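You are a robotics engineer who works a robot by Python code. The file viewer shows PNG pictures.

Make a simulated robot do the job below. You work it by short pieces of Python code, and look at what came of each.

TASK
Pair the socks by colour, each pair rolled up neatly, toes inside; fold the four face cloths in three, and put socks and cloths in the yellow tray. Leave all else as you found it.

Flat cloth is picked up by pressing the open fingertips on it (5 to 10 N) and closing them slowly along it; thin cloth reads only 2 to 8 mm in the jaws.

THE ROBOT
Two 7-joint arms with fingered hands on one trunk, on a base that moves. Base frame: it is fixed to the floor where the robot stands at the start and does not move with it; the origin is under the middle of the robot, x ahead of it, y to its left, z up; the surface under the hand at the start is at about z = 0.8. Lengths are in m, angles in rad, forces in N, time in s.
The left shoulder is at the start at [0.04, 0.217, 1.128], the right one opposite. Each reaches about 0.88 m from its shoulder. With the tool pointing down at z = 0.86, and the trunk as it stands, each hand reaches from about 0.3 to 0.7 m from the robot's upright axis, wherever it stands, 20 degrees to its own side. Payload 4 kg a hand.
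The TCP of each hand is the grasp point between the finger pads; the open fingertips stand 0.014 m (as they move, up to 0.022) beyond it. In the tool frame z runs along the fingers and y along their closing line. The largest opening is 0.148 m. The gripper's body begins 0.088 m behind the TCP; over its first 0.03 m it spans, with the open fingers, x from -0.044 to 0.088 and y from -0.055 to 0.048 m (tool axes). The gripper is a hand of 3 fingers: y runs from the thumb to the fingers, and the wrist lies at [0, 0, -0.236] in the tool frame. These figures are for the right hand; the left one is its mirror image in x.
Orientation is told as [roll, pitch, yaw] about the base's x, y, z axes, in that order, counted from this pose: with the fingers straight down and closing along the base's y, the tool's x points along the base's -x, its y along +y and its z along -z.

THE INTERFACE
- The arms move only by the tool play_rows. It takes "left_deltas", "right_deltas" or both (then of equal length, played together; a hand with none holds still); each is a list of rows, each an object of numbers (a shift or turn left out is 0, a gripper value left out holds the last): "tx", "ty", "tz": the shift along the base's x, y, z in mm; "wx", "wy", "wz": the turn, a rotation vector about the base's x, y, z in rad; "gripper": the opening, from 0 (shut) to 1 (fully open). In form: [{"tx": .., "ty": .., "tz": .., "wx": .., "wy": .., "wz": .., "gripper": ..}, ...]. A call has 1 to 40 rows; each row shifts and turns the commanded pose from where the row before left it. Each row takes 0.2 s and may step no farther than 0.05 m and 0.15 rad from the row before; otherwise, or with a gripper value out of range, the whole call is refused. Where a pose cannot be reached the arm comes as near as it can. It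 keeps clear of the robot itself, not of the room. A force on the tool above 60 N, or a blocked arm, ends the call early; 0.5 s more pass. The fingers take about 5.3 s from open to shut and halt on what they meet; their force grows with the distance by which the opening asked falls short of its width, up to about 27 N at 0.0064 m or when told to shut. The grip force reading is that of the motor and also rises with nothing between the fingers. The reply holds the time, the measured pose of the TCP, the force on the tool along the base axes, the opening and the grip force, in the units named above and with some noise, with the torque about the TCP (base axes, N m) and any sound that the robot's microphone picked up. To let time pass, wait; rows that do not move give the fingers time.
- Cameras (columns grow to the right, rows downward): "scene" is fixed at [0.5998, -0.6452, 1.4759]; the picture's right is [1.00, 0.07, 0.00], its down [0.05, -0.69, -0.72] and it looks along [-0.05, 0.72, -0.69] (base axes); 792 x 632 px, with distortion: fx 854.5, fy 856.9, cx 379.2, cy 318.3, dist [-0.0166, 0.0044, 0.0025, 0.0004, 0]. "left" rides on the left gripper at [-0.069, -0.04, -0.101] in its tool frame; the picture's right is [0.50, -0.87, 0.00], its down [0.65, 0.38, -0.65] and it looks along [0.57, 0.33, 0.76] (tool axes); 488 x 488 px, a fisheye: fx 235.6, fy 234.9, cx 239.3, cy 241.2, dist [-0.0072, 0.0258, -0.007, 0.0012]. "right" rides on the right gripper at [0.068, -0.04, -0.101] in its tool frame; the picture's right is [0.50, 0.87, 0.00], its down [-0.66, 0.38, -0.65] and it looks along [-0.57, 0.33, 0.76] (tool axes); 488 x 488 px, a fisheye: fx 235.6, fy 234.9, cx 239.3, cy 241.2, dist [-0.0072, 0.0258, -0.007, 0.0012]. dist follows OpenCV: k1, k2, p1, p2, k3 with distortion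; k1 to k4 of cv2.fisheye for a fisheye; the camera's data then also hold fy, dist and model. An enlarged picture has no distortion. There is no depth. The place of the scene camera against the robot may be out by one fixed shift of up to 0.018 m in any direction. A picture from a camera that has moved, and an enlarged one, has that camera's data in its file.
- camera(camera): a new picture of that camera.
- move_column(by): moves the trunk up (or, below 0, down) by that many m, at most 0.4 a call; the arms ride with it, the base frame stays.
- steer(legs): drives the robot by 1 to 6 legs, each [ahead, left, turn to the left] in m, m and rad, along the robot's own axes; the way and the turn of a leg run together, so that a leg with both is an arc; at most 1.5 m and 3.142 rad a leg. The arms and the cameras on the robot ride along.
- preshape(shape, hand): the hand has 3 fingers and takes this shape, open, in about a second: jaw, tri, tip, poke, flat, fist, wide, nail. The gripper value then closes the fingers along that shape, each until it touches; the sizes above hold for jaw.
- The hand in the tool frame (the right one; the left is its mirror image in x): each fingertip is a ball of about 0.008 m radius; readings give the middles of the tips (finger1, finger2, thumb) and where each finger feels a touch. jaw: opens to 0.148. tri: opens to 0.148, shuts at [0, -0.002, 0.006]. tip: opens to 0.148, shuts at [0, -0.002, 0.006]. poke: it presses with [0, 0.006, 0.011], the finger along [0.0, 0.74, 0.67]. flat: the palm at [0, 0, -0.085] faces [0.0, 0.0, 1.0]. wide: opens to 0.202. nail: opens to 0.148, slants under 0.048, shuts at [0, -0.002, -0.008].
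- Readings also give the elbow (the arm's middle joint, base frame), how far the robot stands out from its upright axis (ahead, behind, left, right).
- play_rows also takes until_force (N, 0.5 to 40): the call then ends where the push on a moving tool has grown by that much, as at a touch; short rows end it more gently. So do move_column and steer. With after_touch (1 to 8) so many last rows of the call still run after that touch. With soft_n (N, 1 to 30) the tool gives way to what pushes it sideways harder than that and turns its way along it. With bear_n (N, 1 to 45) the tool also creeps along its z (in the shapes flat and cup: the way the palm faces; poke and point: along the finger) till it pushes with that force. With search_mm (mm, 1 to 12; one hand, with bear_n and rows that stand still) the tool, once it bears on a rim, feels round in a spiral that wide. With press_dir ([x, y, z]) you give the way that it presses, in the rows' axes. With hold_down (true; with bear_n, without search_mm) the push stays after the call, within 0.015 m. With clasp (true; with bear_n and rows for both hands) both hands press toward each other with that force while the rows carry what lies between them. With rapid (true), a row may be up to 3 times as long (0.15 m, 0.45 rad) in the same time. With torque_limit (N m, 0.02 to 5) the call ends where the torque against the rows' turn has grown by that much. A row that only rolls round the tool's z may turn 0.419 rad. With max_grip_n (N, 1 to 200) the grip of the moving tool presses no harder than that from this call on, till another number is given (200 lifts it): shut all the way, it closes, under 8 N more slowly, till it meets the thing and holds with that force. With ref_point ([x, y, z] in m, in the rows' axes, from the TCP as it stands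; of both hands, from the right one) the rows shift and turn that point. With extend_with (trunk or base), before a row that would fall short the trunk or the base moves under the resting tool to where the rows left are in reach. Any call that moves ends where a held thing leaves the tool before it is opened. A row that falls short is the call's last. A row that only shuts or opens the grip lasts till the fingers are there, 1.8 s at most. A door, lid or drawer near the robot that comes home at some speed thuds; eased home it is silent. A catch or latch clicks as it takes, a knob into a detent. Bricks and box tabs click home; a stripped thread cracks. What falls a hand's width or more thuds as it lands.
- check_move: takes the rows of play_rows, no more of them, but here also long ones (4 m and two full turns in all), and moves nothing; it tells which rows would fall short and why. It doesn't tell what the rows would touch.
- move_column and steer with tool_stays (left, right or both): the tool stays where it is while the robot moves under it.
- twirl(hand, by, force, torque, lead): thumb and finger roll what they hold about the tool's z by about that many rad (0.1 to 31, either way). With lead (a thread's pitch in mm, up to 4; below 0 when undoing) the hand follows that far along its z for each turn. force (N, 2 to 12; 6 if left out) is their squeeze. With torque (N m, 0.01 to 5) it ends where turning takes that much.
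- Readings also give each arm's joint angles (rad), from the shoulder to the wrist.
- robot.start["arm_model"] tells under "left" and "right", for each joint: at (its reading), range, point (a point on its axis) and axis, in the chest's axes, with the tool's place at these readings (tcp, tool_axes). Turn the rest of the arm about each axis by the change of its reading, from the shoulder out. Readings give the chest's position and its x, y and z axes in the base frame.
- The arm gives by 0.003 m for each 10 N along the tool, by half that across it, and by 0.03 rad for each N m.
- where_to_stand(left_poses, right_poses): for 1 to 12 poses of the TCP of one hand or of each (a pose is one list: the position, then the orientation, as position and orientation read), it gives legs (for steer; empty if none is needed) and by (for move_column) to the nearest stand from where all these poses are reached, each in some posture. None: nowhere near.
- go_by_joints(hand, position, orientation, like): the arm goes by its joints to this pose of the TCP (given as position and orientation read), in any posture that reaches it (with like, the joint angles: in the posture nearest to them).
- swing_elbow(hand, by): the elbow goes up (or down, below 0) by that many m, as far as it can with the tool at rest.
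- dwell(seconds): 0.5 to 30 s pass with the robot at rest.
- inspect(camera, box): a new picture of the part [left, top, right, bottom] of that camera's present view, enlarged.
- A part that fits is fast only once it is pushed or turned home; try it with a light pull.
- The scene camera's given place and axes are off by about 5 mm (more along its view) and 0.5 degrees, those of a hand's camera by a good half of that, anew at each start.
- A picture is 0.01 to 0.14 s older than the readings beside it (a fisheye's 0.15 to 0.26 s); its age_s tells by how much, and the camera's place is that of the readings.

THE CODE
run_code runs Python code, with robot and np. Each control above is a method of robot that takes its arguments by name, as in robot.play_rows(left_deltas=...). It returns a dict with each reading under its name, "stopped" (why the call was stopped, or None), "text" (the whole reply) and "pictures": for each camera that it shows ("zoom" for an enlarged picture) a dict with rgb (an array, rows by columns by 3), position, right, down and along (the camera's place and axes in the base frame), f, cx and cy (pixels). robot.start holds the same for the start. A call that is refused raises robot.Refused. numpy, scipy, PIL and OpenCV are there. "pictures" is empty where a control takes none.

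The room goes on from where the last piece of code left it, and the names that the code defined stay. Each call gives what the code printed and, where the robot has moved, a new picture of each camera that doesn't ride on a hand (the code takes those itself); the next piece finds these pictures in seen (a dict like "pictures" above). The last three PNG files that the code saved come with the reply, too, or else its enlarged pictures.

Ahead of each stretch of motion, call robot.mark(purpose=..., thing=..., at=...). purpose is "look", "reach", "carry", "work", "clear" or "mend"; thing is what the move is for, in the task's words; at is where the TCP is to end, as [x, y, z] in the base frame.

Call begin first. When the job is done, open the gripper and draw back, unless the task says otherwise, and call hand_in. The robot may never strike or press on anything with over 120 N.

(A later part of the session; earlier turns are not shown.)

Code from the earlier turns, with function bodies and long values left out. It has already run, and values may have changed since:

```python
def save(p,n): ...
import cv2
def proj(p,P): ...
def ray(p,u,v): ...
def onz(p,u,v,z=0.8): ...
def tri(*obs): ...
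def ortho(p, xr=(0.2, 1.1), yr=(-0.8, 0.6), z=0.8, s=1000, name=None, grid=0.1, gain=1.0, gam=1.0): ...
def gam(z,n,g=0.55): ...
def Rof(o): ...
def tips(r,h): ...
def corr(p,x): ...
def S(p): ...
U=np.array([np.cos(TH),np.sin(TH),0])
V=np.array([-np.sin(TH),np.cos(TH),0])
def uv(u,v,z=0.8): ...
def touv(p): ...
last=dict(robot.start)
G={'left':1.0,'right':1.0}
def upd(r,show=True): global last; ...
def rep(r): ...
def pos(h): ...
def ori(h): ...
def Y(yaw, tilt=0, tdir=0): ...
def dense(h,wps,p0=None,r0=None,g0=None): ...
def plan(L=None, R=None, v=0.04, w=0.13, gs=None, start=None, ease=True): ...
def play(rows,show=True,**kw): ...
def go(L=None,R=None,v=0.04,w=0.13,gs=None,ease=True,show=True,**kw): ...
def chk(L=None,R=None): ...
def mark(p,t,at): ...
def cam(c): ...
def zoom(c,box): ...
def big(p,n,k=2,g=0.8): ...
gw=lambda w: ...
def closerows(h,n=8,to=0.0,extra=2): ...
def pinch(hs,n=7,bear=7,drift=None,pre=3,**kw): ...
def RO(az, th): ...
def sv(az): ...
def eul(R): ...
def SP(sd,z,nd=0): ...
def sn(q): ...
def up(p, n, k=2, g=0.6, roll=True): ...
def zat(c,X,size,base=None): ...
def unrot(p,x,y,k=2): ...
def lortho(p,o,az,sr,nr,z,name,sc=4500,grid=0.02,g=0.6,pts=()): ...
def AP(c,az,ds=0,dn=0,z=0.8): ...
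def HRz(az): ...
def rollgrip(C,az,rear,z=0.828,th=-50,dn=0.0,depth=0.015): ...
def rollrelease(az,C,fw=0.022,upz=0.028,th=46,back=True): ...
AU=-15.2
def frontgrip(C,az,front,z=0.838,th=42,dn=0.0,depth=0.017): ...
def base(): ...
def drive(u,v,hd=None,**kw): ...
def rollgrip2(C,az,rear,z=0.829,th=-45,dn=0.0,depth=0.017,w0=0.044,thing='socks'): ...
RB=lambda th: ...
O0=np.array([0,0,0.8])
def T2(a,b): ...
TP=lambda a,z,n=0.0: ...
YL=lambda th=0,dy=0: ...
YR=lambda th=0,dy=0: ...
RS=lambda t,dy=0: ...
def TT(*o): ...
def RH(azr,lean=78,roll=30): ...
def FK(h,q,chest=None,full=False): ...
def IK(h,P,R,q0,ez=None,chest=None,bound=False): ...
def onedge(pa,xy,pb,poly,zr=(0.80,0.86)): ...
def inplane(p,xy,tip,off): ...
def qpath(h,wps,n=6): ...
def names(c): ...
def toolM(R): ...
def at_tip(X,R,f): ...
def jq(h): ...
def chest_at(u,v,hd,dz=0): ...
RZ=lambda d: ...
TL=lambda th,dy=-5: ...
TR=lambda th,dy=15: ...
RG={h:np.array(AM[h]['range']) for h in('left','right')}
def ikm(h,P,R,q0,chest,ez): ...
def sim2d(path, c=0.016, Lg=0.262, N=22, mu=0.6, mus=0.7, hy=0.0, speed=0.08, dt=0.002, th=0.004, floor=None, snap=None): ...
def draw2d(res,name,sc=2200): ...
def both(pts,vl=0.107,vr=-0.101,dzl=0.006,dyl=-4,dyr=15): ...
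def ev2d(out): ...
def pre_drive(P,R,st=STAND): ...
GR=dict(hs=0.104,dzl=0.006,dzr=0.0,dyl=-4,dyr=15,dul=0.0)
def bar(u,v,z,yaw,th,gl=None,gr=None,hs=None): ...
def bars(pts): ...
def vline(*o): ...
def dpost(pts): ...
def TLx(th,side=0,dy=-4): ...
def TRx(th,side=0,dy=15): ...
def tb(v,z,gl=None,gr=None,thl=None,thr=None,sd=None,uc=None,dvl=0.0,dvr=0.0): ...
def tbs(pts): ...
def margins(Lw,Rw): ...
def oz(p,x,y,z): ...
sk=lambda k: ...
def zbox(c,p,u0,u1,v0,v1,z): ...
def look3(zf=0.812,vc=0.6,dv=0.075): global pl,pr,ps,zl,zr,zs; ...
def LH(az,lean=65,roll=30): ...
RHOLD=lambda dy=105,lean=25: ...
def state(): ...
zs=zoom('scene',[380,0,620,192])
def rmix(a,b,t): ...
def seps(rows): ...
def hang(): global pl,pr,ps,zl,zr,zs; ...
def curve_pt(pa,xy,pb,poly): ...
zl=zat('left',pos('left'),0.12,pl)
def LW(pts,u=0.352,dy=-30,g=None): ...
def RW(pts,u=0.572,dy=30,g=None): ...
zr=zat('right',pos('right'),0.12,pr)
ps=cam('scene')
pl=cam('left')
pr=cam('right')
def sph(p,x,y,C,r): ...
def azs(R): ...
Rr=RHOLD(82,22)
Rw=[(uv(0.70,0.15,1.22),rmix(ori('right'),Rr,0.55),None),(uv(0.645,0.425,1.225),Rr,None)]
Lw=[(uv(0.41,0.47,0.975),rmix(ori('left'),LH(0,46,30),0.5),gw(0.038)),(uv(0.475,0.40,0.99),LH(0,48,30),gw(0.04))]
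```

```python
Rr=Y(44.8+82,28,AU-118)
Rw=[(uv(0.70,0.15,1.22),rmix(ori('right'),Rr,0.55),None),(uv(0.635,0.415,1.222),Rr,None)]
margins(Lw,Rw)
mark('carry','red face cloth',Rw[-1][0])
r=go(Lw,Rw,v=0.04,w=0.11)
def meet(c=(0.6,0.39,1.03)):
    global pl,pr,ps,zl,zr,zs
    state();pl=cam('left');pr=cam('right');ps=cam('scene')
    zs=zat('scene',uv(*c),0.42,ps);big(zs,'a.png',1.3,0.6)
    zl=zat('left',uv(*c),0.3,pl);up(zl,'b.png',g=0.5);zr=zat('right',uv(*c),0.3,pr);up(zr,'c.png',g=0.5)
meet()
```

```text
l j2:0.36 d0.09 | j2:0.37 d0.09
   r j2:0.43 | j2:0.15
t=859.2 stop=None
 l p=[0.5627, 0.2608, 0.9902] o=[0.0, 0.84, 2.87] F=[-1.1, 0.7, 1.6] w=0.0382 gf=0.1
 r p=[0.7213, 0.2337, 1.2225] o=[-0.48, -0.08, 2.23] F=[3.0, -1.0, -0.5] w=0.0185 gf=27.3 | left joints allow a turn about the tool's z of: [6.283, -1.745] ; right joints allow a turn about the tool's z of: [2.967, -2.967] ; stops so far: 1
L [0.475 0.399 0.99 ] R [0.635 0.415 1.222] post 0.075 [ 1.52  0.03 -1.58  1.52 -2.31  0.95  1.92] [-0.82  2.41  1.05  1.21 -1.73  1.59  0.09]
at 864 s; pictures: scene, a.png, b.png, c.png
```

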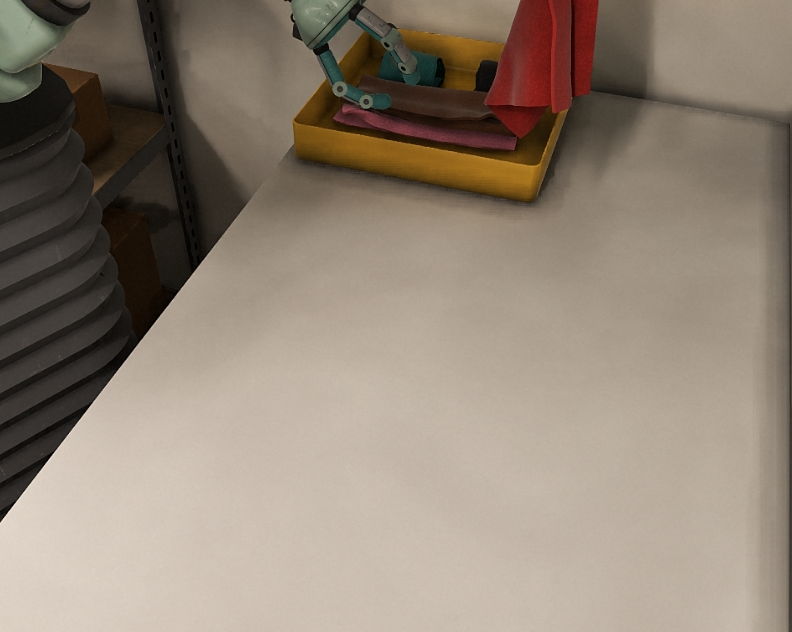

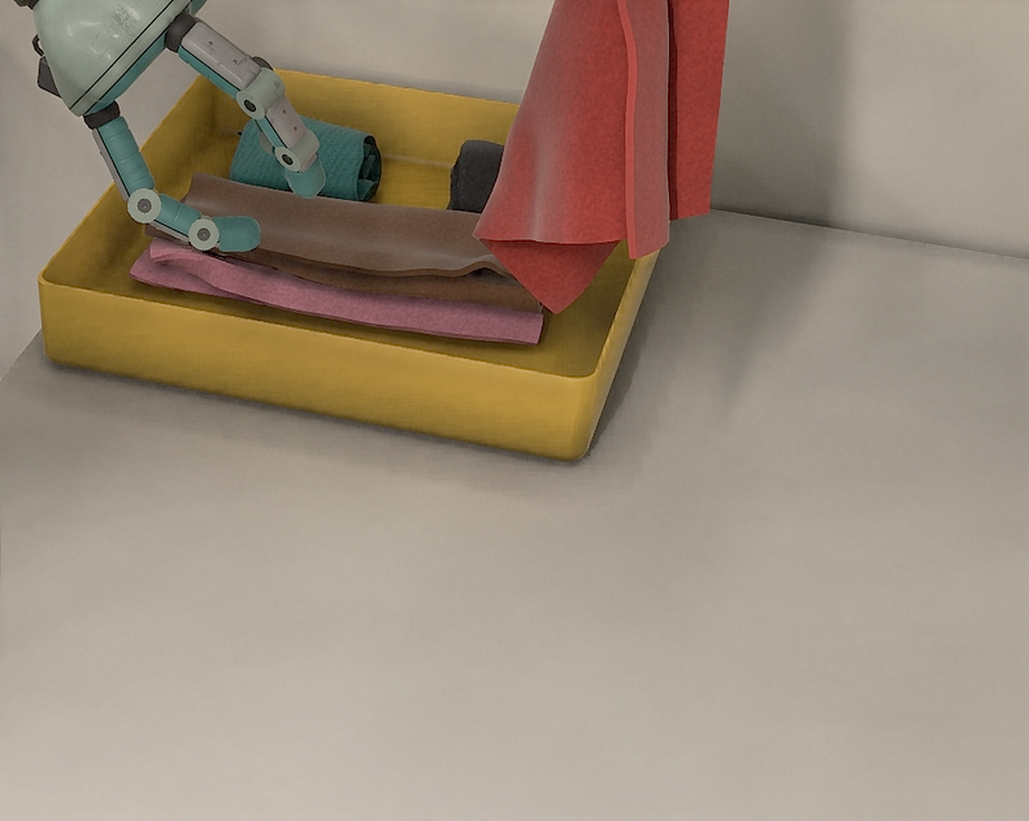

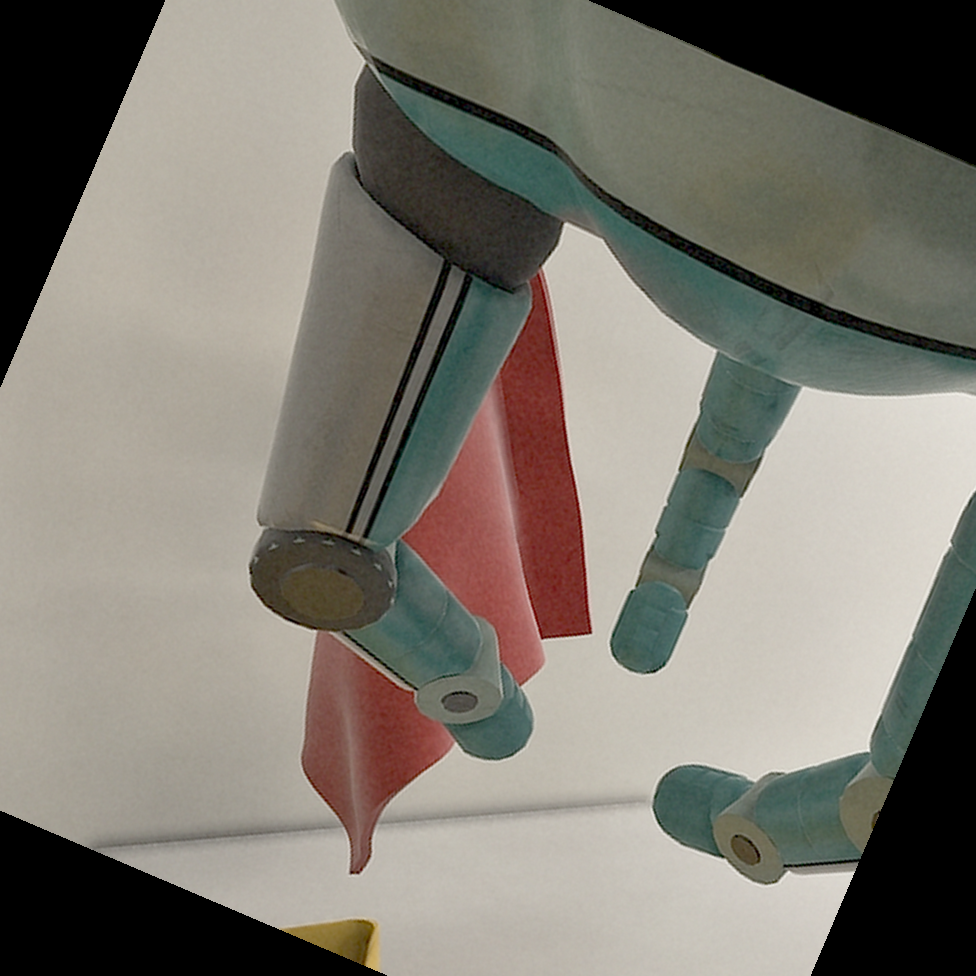

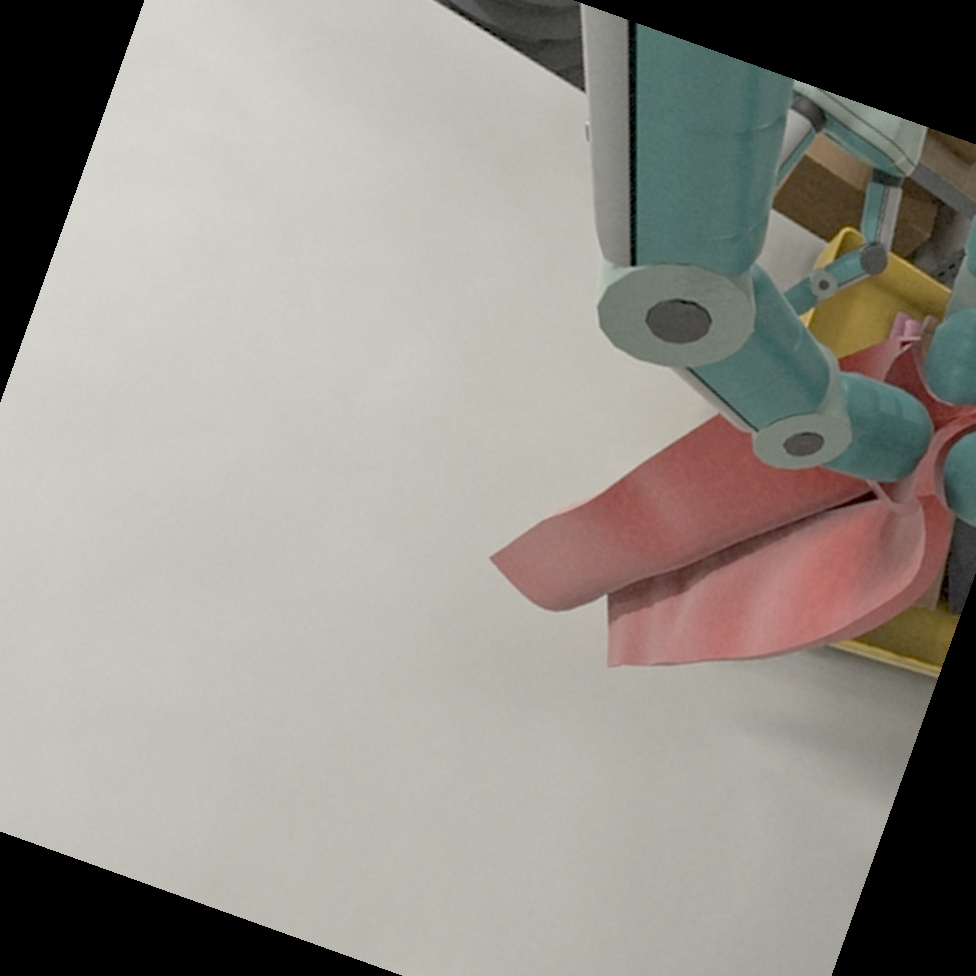

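```python
B=TT((zs,634/1.3,258/1.3),(zl,591,633),(zr,490,557))
F_=TT((zs,668/1.3,245/1.3),(zr,556,610))
A=TT((zs,709/1.3,210/1.3),(zr,609,667))
N_=TT((zs,475/1.3,236/1.3),(zl,541,665))
D_=TT((zs,557/1.3,313/1.3),(zl,355,873))
print(np.linalg.norm(B-pos('right')))
a=lortho(zr,O0,AU,(0.55,0.78),(0.30,0.52),1.0,'a.png',sc=4500,grid=0.02)
```

```text
[0.6678 0.35   1.0075] [0.0009 0.0012 0.0016] d 0.2
[0.6798 0.3803 1.0007] [0.0008 0.0008] d 0.206
[0.695  0.4086 1.0071] [0. 0.] d 0.221
[0.5843 0.3937 0.9879] [0.0057 0.0057] d 0.11
[0.6171 0.4756 0.8948] [0. 0.] d 0.188
0.2269105554624084
at 864 s; pictures: a.png
```

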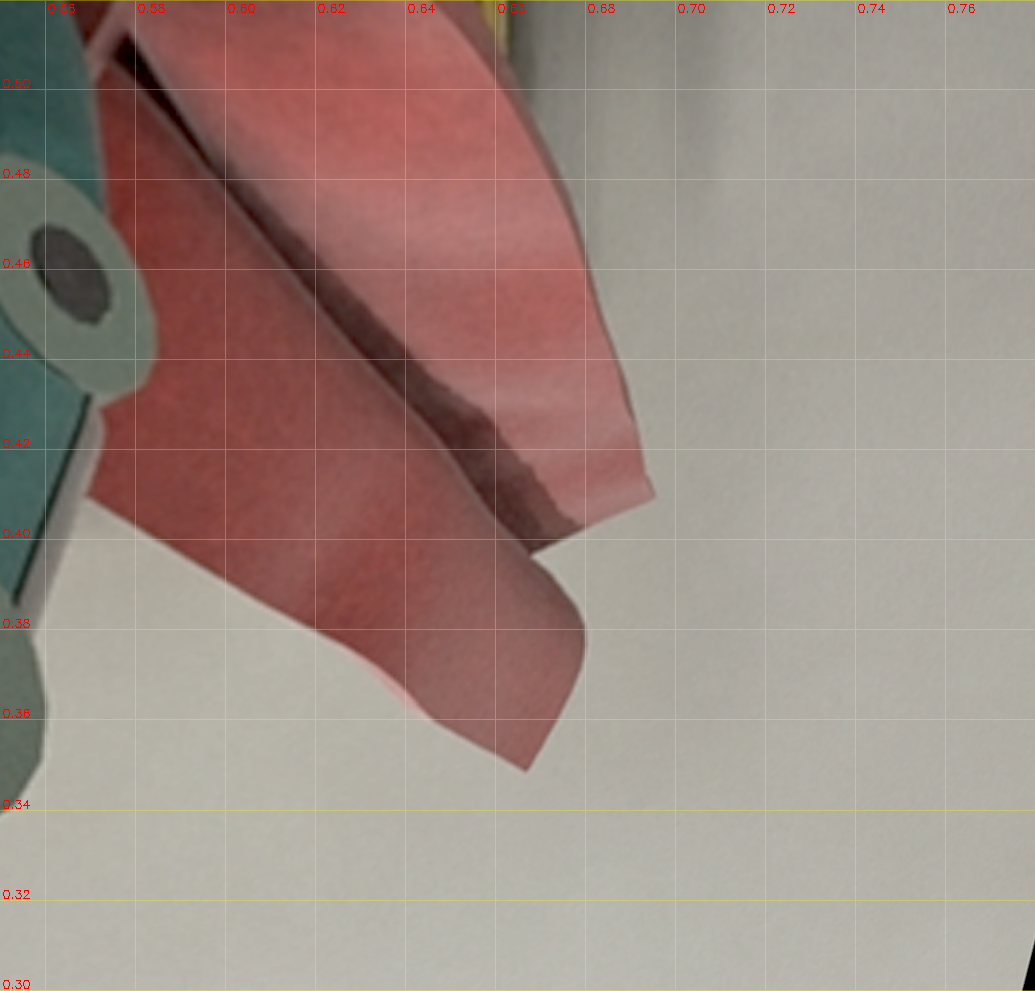

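```python
Rr=Y(44.8+17,28,AU-115)
Rw=[(uv(0.625,0.435,1.222),Rr,None)]
Lw=[(uv(0.505,0.39,1.025),LH(0,63,30),gw(0.04))]
margins(Lw,Rw)
mark('reach','red face cloth',Lw[-1][0])
r=go(Lw,Rw,v=0.04,w=0.12)
meet()
```

```text
l j5:0.27 d0.08
   r j2:0.11
t=867.4 stop=None
 l p=[0.59, 0.245, 1.0246] o=[0.0, 1.1, 2.88] F=[-1.3, 1.6, 0.6] w=0.0382 gf=0.0
 r p=[0.7179, 0.2546, 1.2205] o=[-0.11, -0.48, 1.1] F=[2.7, -0.9, -0.6] w=0.0183 gf=26.6 | left joints allow a turn about the tool's z of: [6.109, -1.571] ; right joints allow a turn about the tool's z of: [1.745, -4.189] ; stops so far: 1
L [0.505 0.391 1.025] R [0.626 0.434 1.22 ] post 0.074 [ 1.4   0.03 -1.48  1.56 -2.6   0.81  2.09] [-0.86  2.44  1.09  1.17 -1.72  1.58  1.23]
at 869 s; pictures: scene, a.png, b.png, c.png
```

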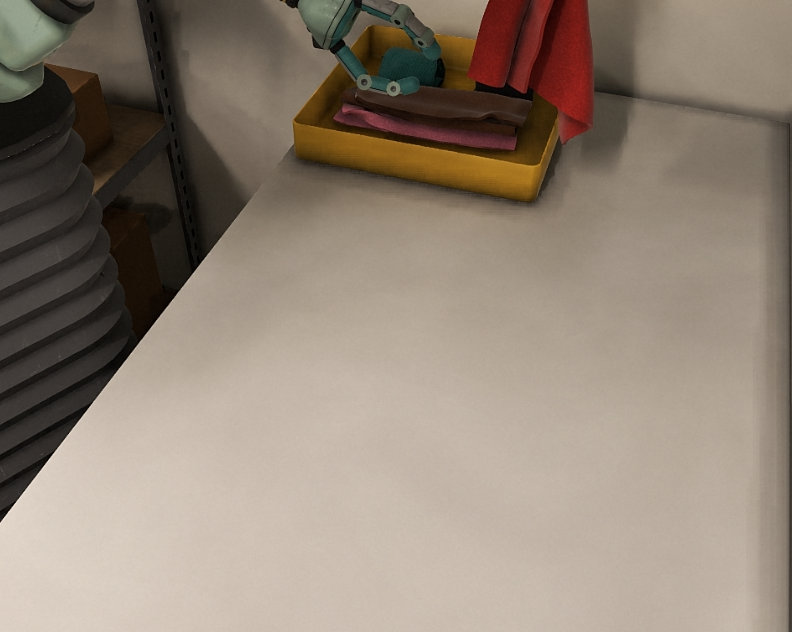

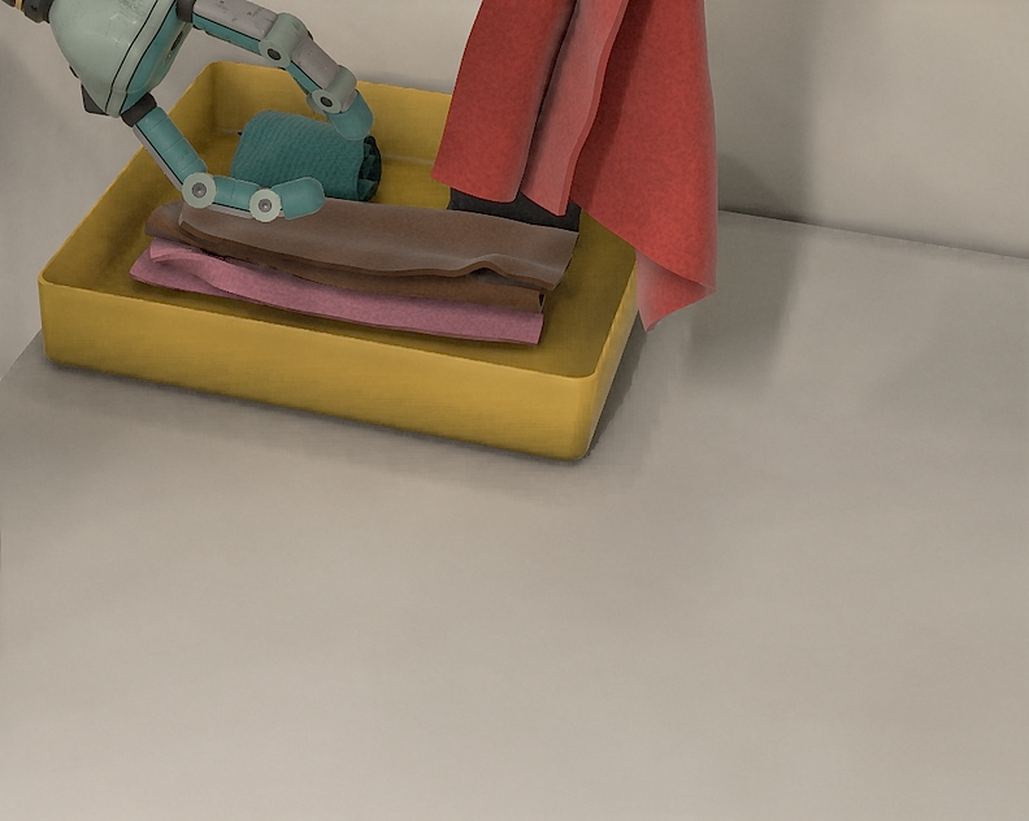

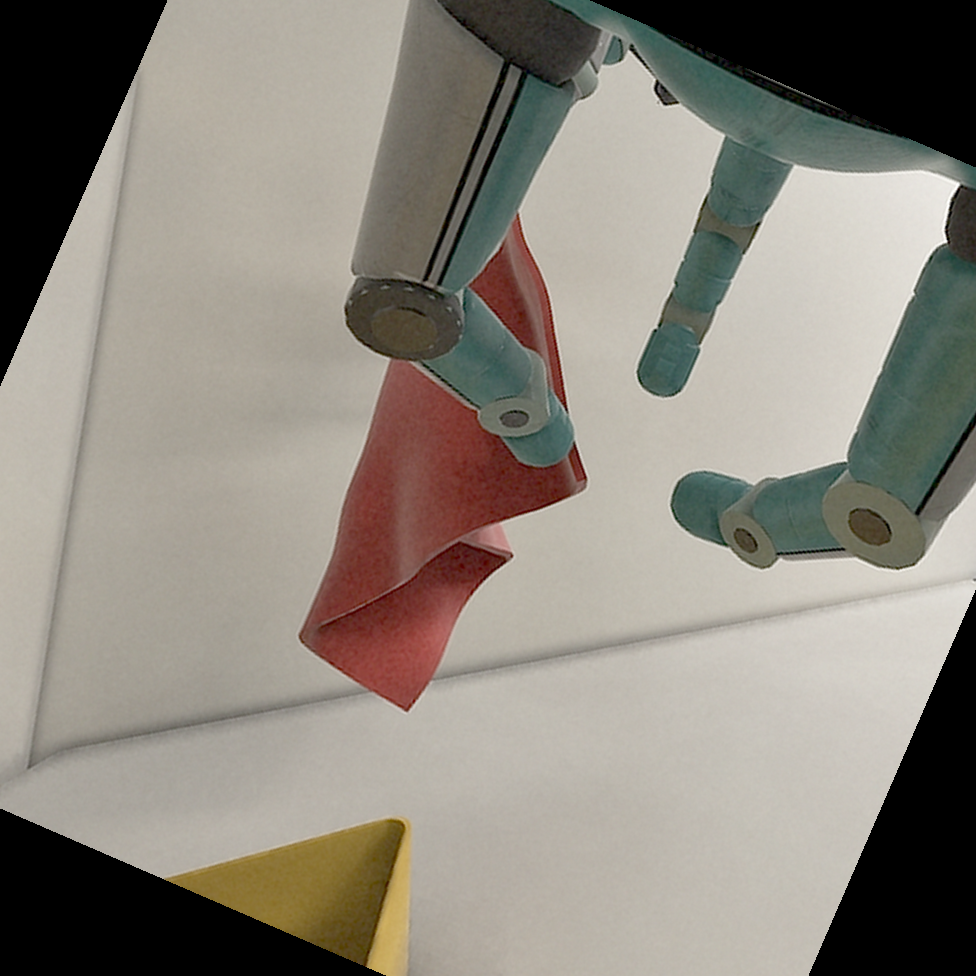

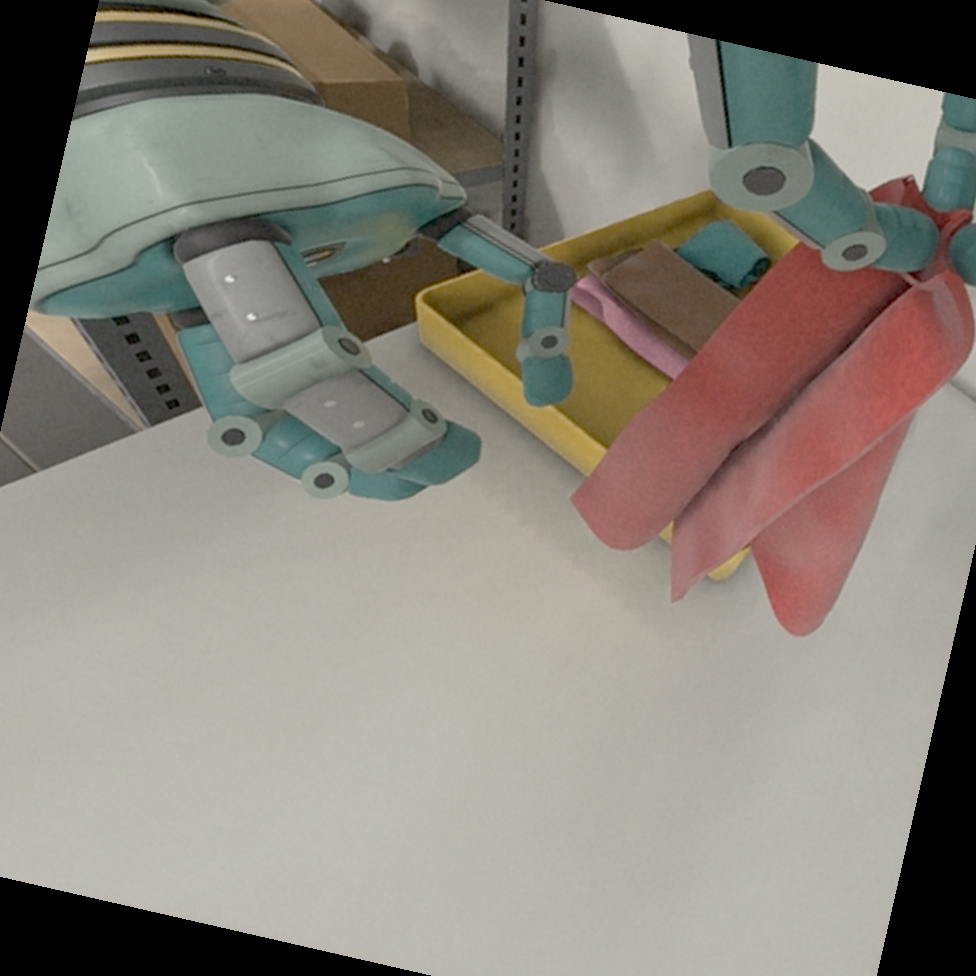

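```python
B=TT((zs,433/1.3,180/1.3),(zr,571,497))
F_=TT((zs,517/1.3,201/1.3),(zr,632,548))
A=TT((zs,566/1.3,216/1.3),(zr,674,600))
print([touv(t).round(4) for t in tips(last,'left')])
print(proj(zl,np.array([B,F_,A])))
z=zat('left',B,0.1,pl);up(z,'a.png',g=0.5)
def mk(p,pts,n,k=2,g=0.5):
    q=dict(p);im=p['rgb'].copy()
    for X in pts:
        x,y=proj(p,np.array([X]))[0];cv2.circle(im,(int(x),int(y)),3,(0,255,0),1)
    q['rgb']=im;up(q,n,k=k,g=g)
mk(z,[B,F_,A],'a.png');mk(zl,[B,F_,A],'b.png')
```

```text
[0.5575 0.3942 1.0087] [0.0015 0.0015] d 0.055
[0.5976 0.3957 1.0034] [0.0045 0.0045] d 0.095
[0.6258 0.392  1.001 ] [0.0022 0.0022] d 0.123
[array([0.5002, 0.3765, 1.0002]), array([0.5213, 0.3779, 1.0435]), array([0.5102, 0.4185, 1.022 ])]
[[197.38903337 268.07037735]
 [203.91436332 258.7516907 ]
 [203.89480747 257.1761519 ]]
at 869 s; pictures: a.png, b.png
```

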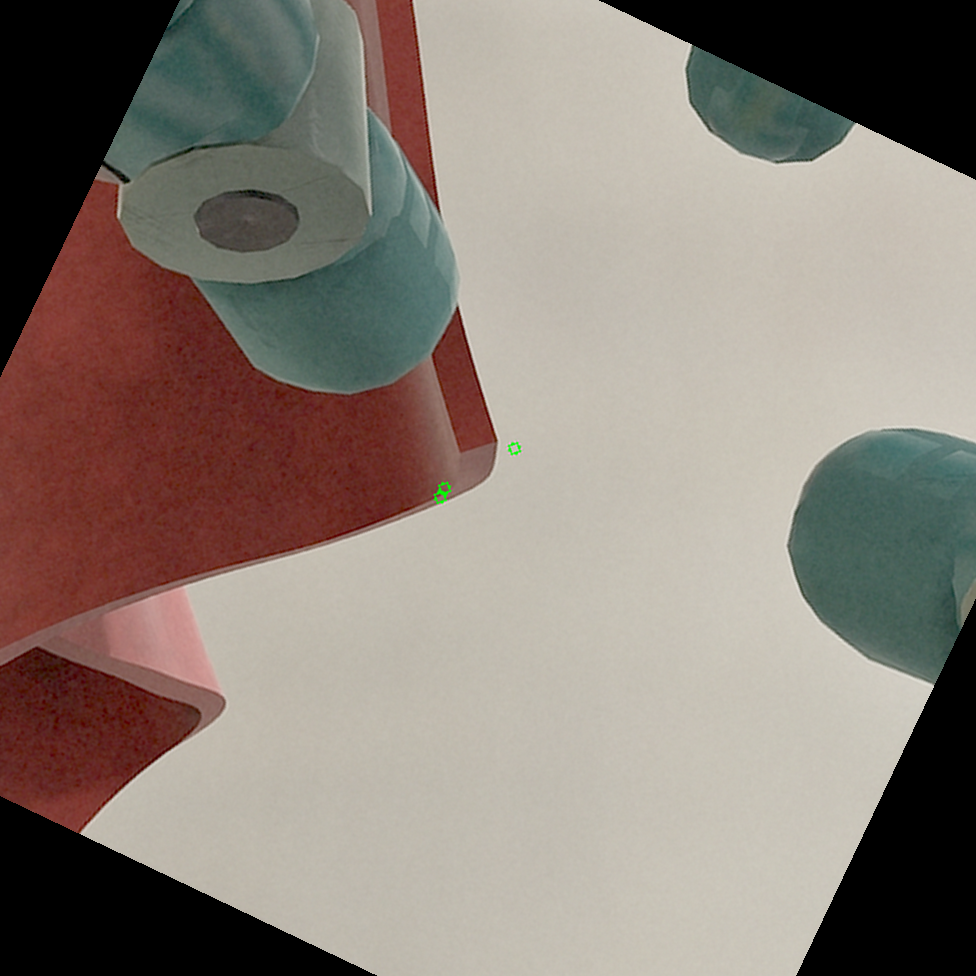

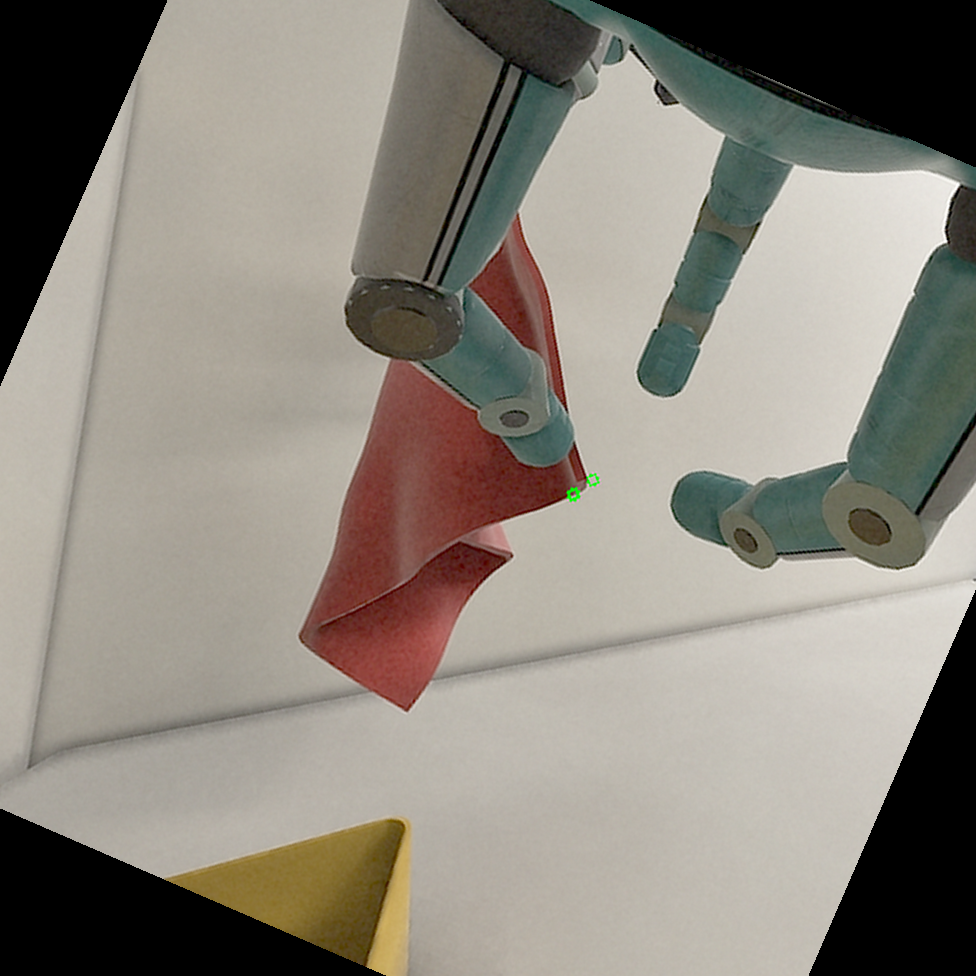

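```python
Lw=[(uv(0.545,0.395,1.03),LH(0,64,30),gw(0.036)),(uv(0.5765,0.398,1.029),LH(0,64,30),gw(0.03))]
margins(Lw,None)
mark('reach','red face cloth',Lw[-1][0])
rows=plan(Lw,None,v=0.016,w=0.1)
g0=G['left'];G['left']=gw(0.03);rows['left_deltas']+=closerows('left',6);G['left']=g0
r=play(rows)
meet((0.58,0.4,1.04))
```

```text
l j2:0.30 d0.10 | j2:0.20 d0.12
t=873.1 stop=None
 l p=[0.661, 0.2333, 1.0292] o=[0.01, 1.12, 2.89] F=[-1.8, 1.2, 1.3] w=0.0165 gf=26.9
 r p=[0.7179, 0.2547, 1.2205] o=[-0.11, -0.48, 1.1] F=[2.9, -1.1, -1.1] w=0.0183 gf=26.4 | left joints allow a turn about the tool's z of: [6.283, -1.745] ; stops so far: 1
L [0.577 0.398 1.029] R [0.626 0.434 1.22 ] post 0.117 [ 1.43 -0.16 -1.49  1.18 -2.37  0.64  1.92] [-0.86  2.44  1.09  1.18 -1.72  1.58  1.23]
at 873 s; pictures: scene, a.png, b.png, c.png
```

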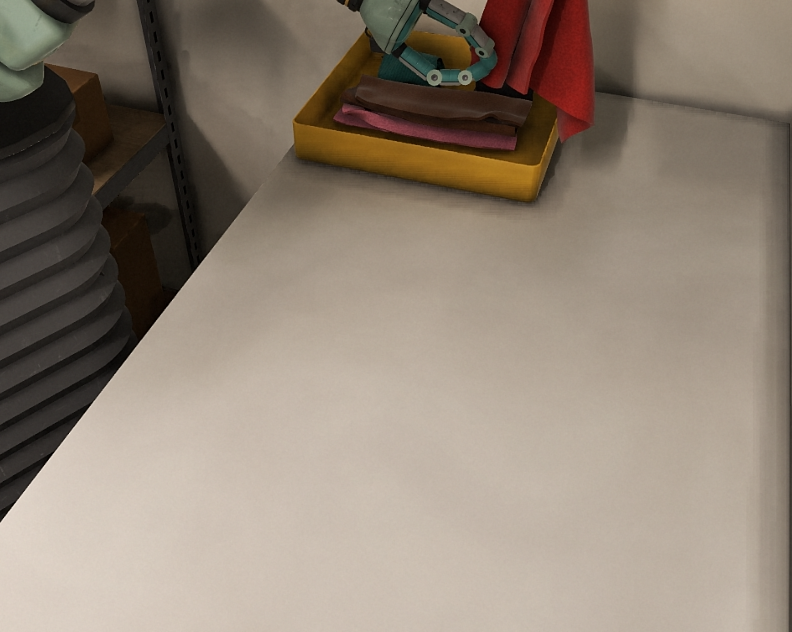

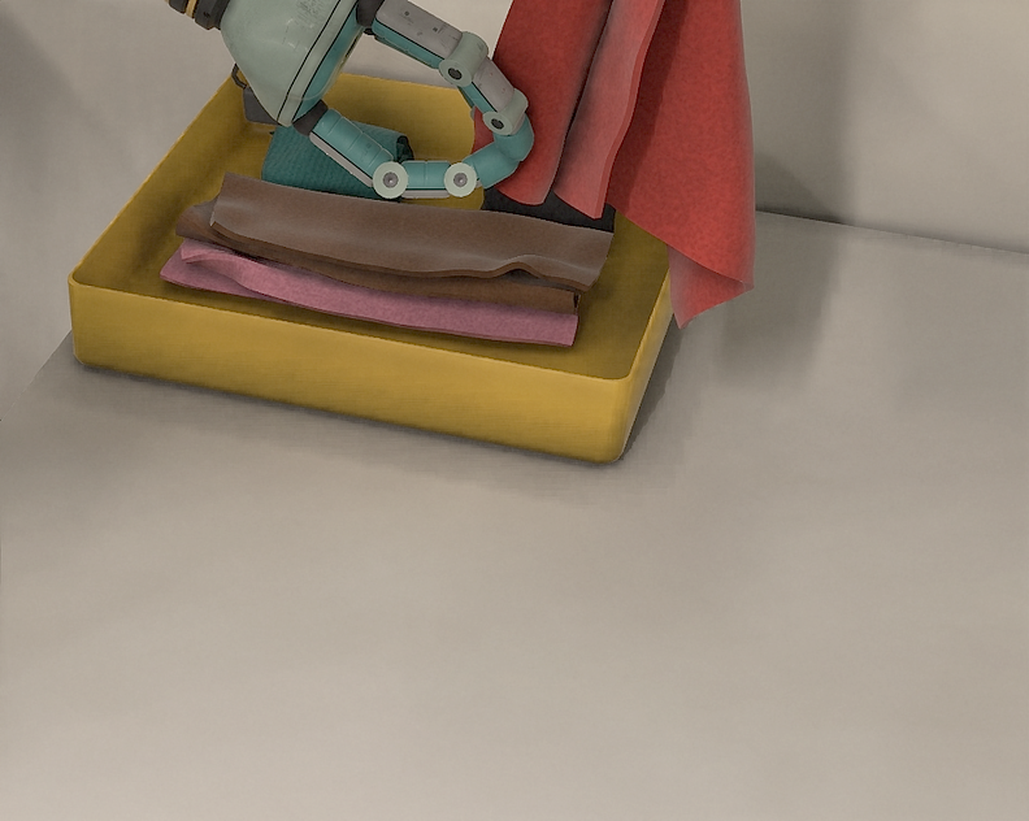

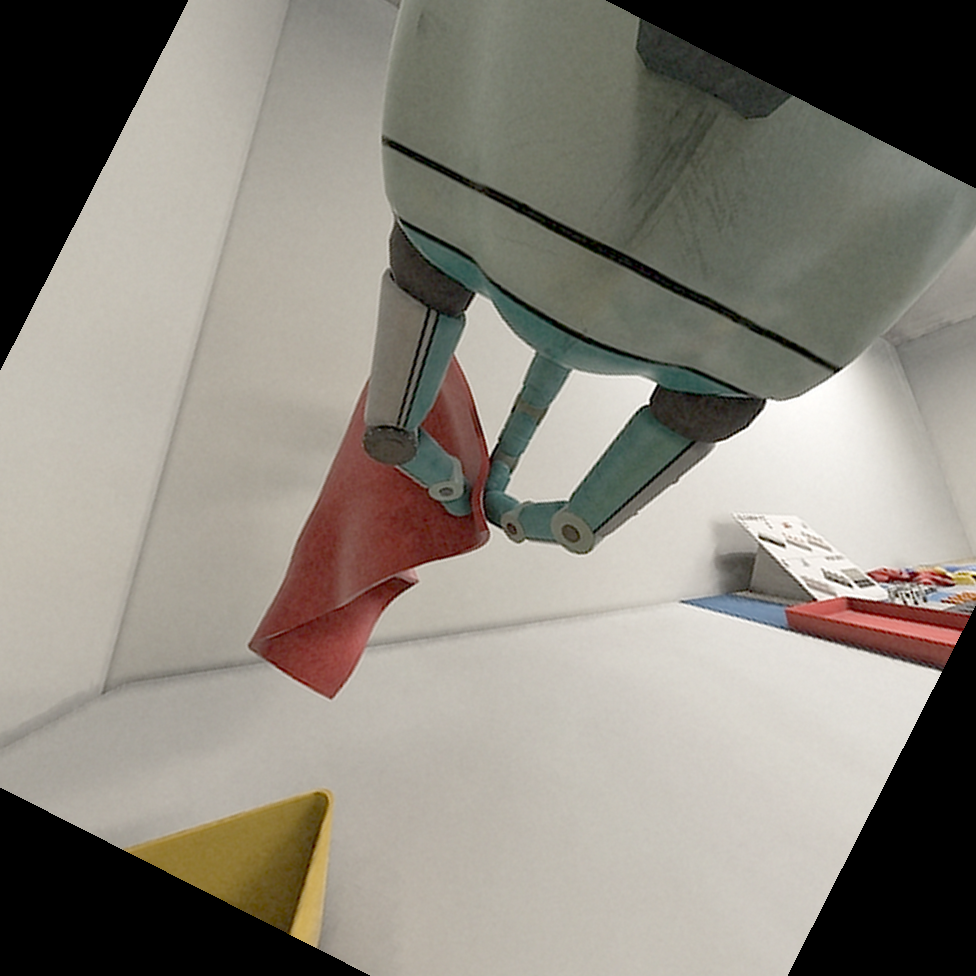

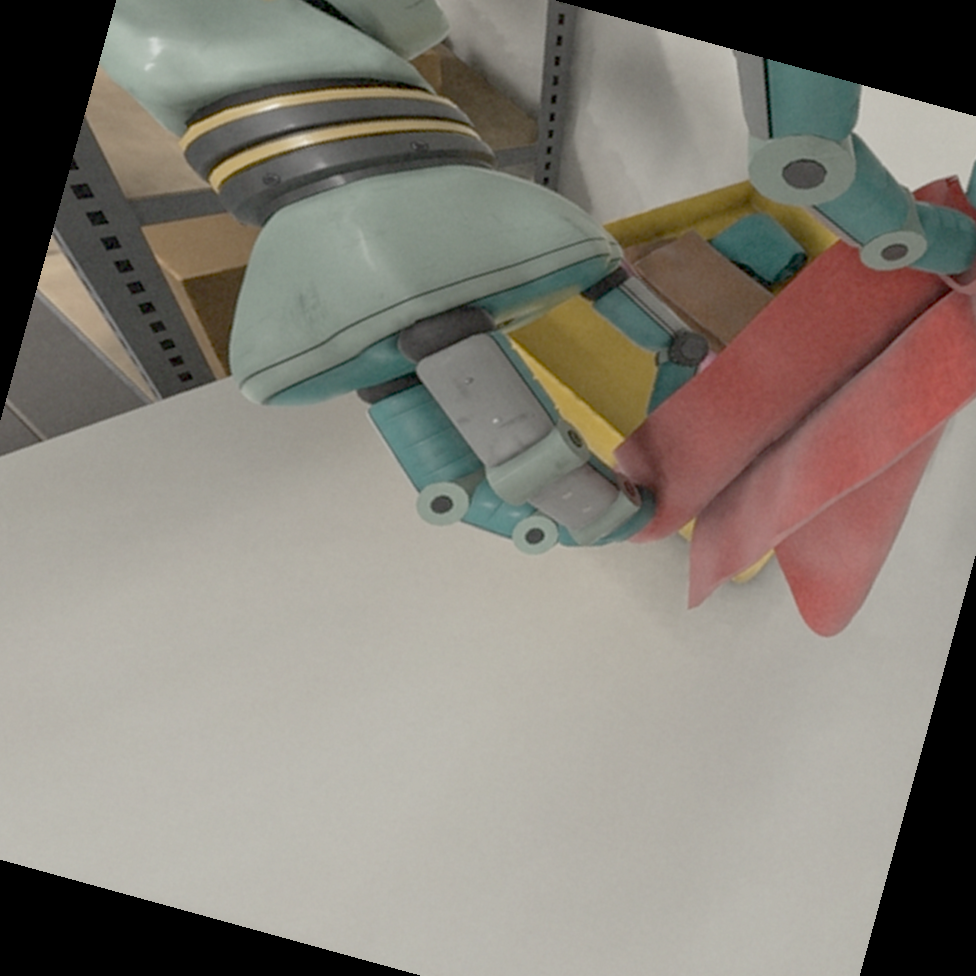

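```python
GR.update(hs=0.100,dzl=0,dzr=0,dyl=-20,dyr=15)
Le,Re=tb(0.47,1.15,thl=-20,thr=-22,sd=-8)
l0,r0=ori('left'),ori('right')
Lw=[(uv(0.512,0.405,1.060),rmix(l0,Le[1],0.3),None),(uv(0.428,0.432,1.108),rmix(l0,Le[1],0.68),None),Le]
Rw=[(uv(0.618,0.435,1.22),rmix(r0,Re[1],0.3),None),(uv(0.603,0.45,1.195),rmix(r0,Re[1],0.68),None),Re]
margins(Lw,Rw)
rows=plan(Lw,Rw,v=0.022,w=0.11);print(seps(rows).round(3));print(robot.check_move(**rows)['text'])
```

```text
l j2:0.27 d0.11 | j2:0.26 d0.12 | j2:0.18 d0.14
   r j2:0.11 | j2:0.07 | j2:0.04
[0.2   0.197 0.196 0.195 0.194 0.194 0.194 0.193 0.194 0.195 0.197 0.198
 0.198 0.198 0.199 0.2  ]
every row is in reach
left fingertips at the last pose, as now bent (base frame): [[0.47, 0.354, 1.147], [0.48, 0.354, 1.147], [0.476, 0.37, 1.151]]
right fingertips at the last pose, as now bent (base frame): [[0.675, 0.299, 1.148], [0.659, 0.307, 1.147], [0.673, 0.317, 1.153]]
at 873 s; pictures: scene
```

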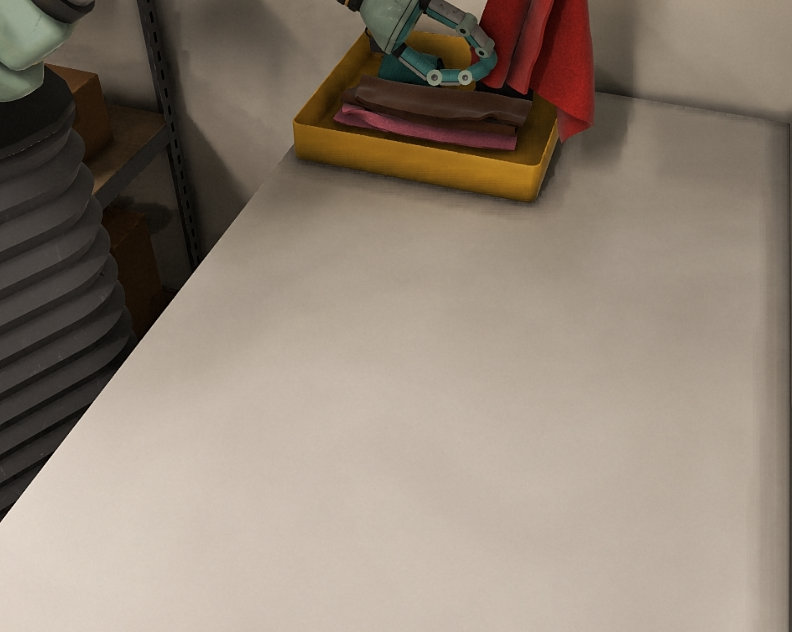

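```python
Le,Re=tb(0.485,1.13,thl=-20,thr=-24,sd=-8)
Lw=[(uv(0.510,0.405,1.056),rmix(l0,Le[1],0.3),None),(uv(0.424,0.437,1.098),rmix(l0,Le[1],0.68),None),Le]
Rw=[(uv(0.618,0.433,1.218),rmix(r0,Re[1],0.3),None),(uv(0.601,0.45,1.185),rmix(r0,Re[1],0.68),None),Re]
margins(Lw,Rw)
rows=plan(Lw,Rw,v=0.022,w=0.11);print(seps(rows).round(3))
mark('work','red face cloth',Le[0])
r=play(rows)
hang()
```

```text
l j2:0.27 d0.11 | j2:0.28 d0.11 | j2:0.19 d0.13
   r j2:0.12 | j2:0.10 | j2:0.03
[0.2   0.198 0.197 0.197 0.197 0.197 0.196 0.196 0.196 0.197 0.198 0.199
 0.199 0.199 0.199 0.2  ]
t=876.9 stop=None
 l p=[0.4785, 0.3713, 1.131] o=[-0.34, 0.06, 3.04] F=[3.1, -1.0, -0.9] w=0.0162 gf=27.1
 r p=[0.6692, 0.321, 1.1301] o=[-0.44, 0.03, 2.64] F=[-0.7, -0.4, 0.5] w=0.0182 gf=27.1 | left joints allow a turn about the tool's z of: [4.189, -1.92] ; right joints allow a turn about the tool's z of: [3.142, -2.793] ; stops so far: 1
L [0.364 0.484 1.131] R [0.562 0.485 1.13 ] post 0.138 [ 2.12 -0.23 -1.9   0.98 -1.82  1.86  1.2 ] [-1.02  2.5   1.12  1.31 -1.7   1.4  -0.07]
at 880 s; pictures: scene, a.png, b.png, c.png
```

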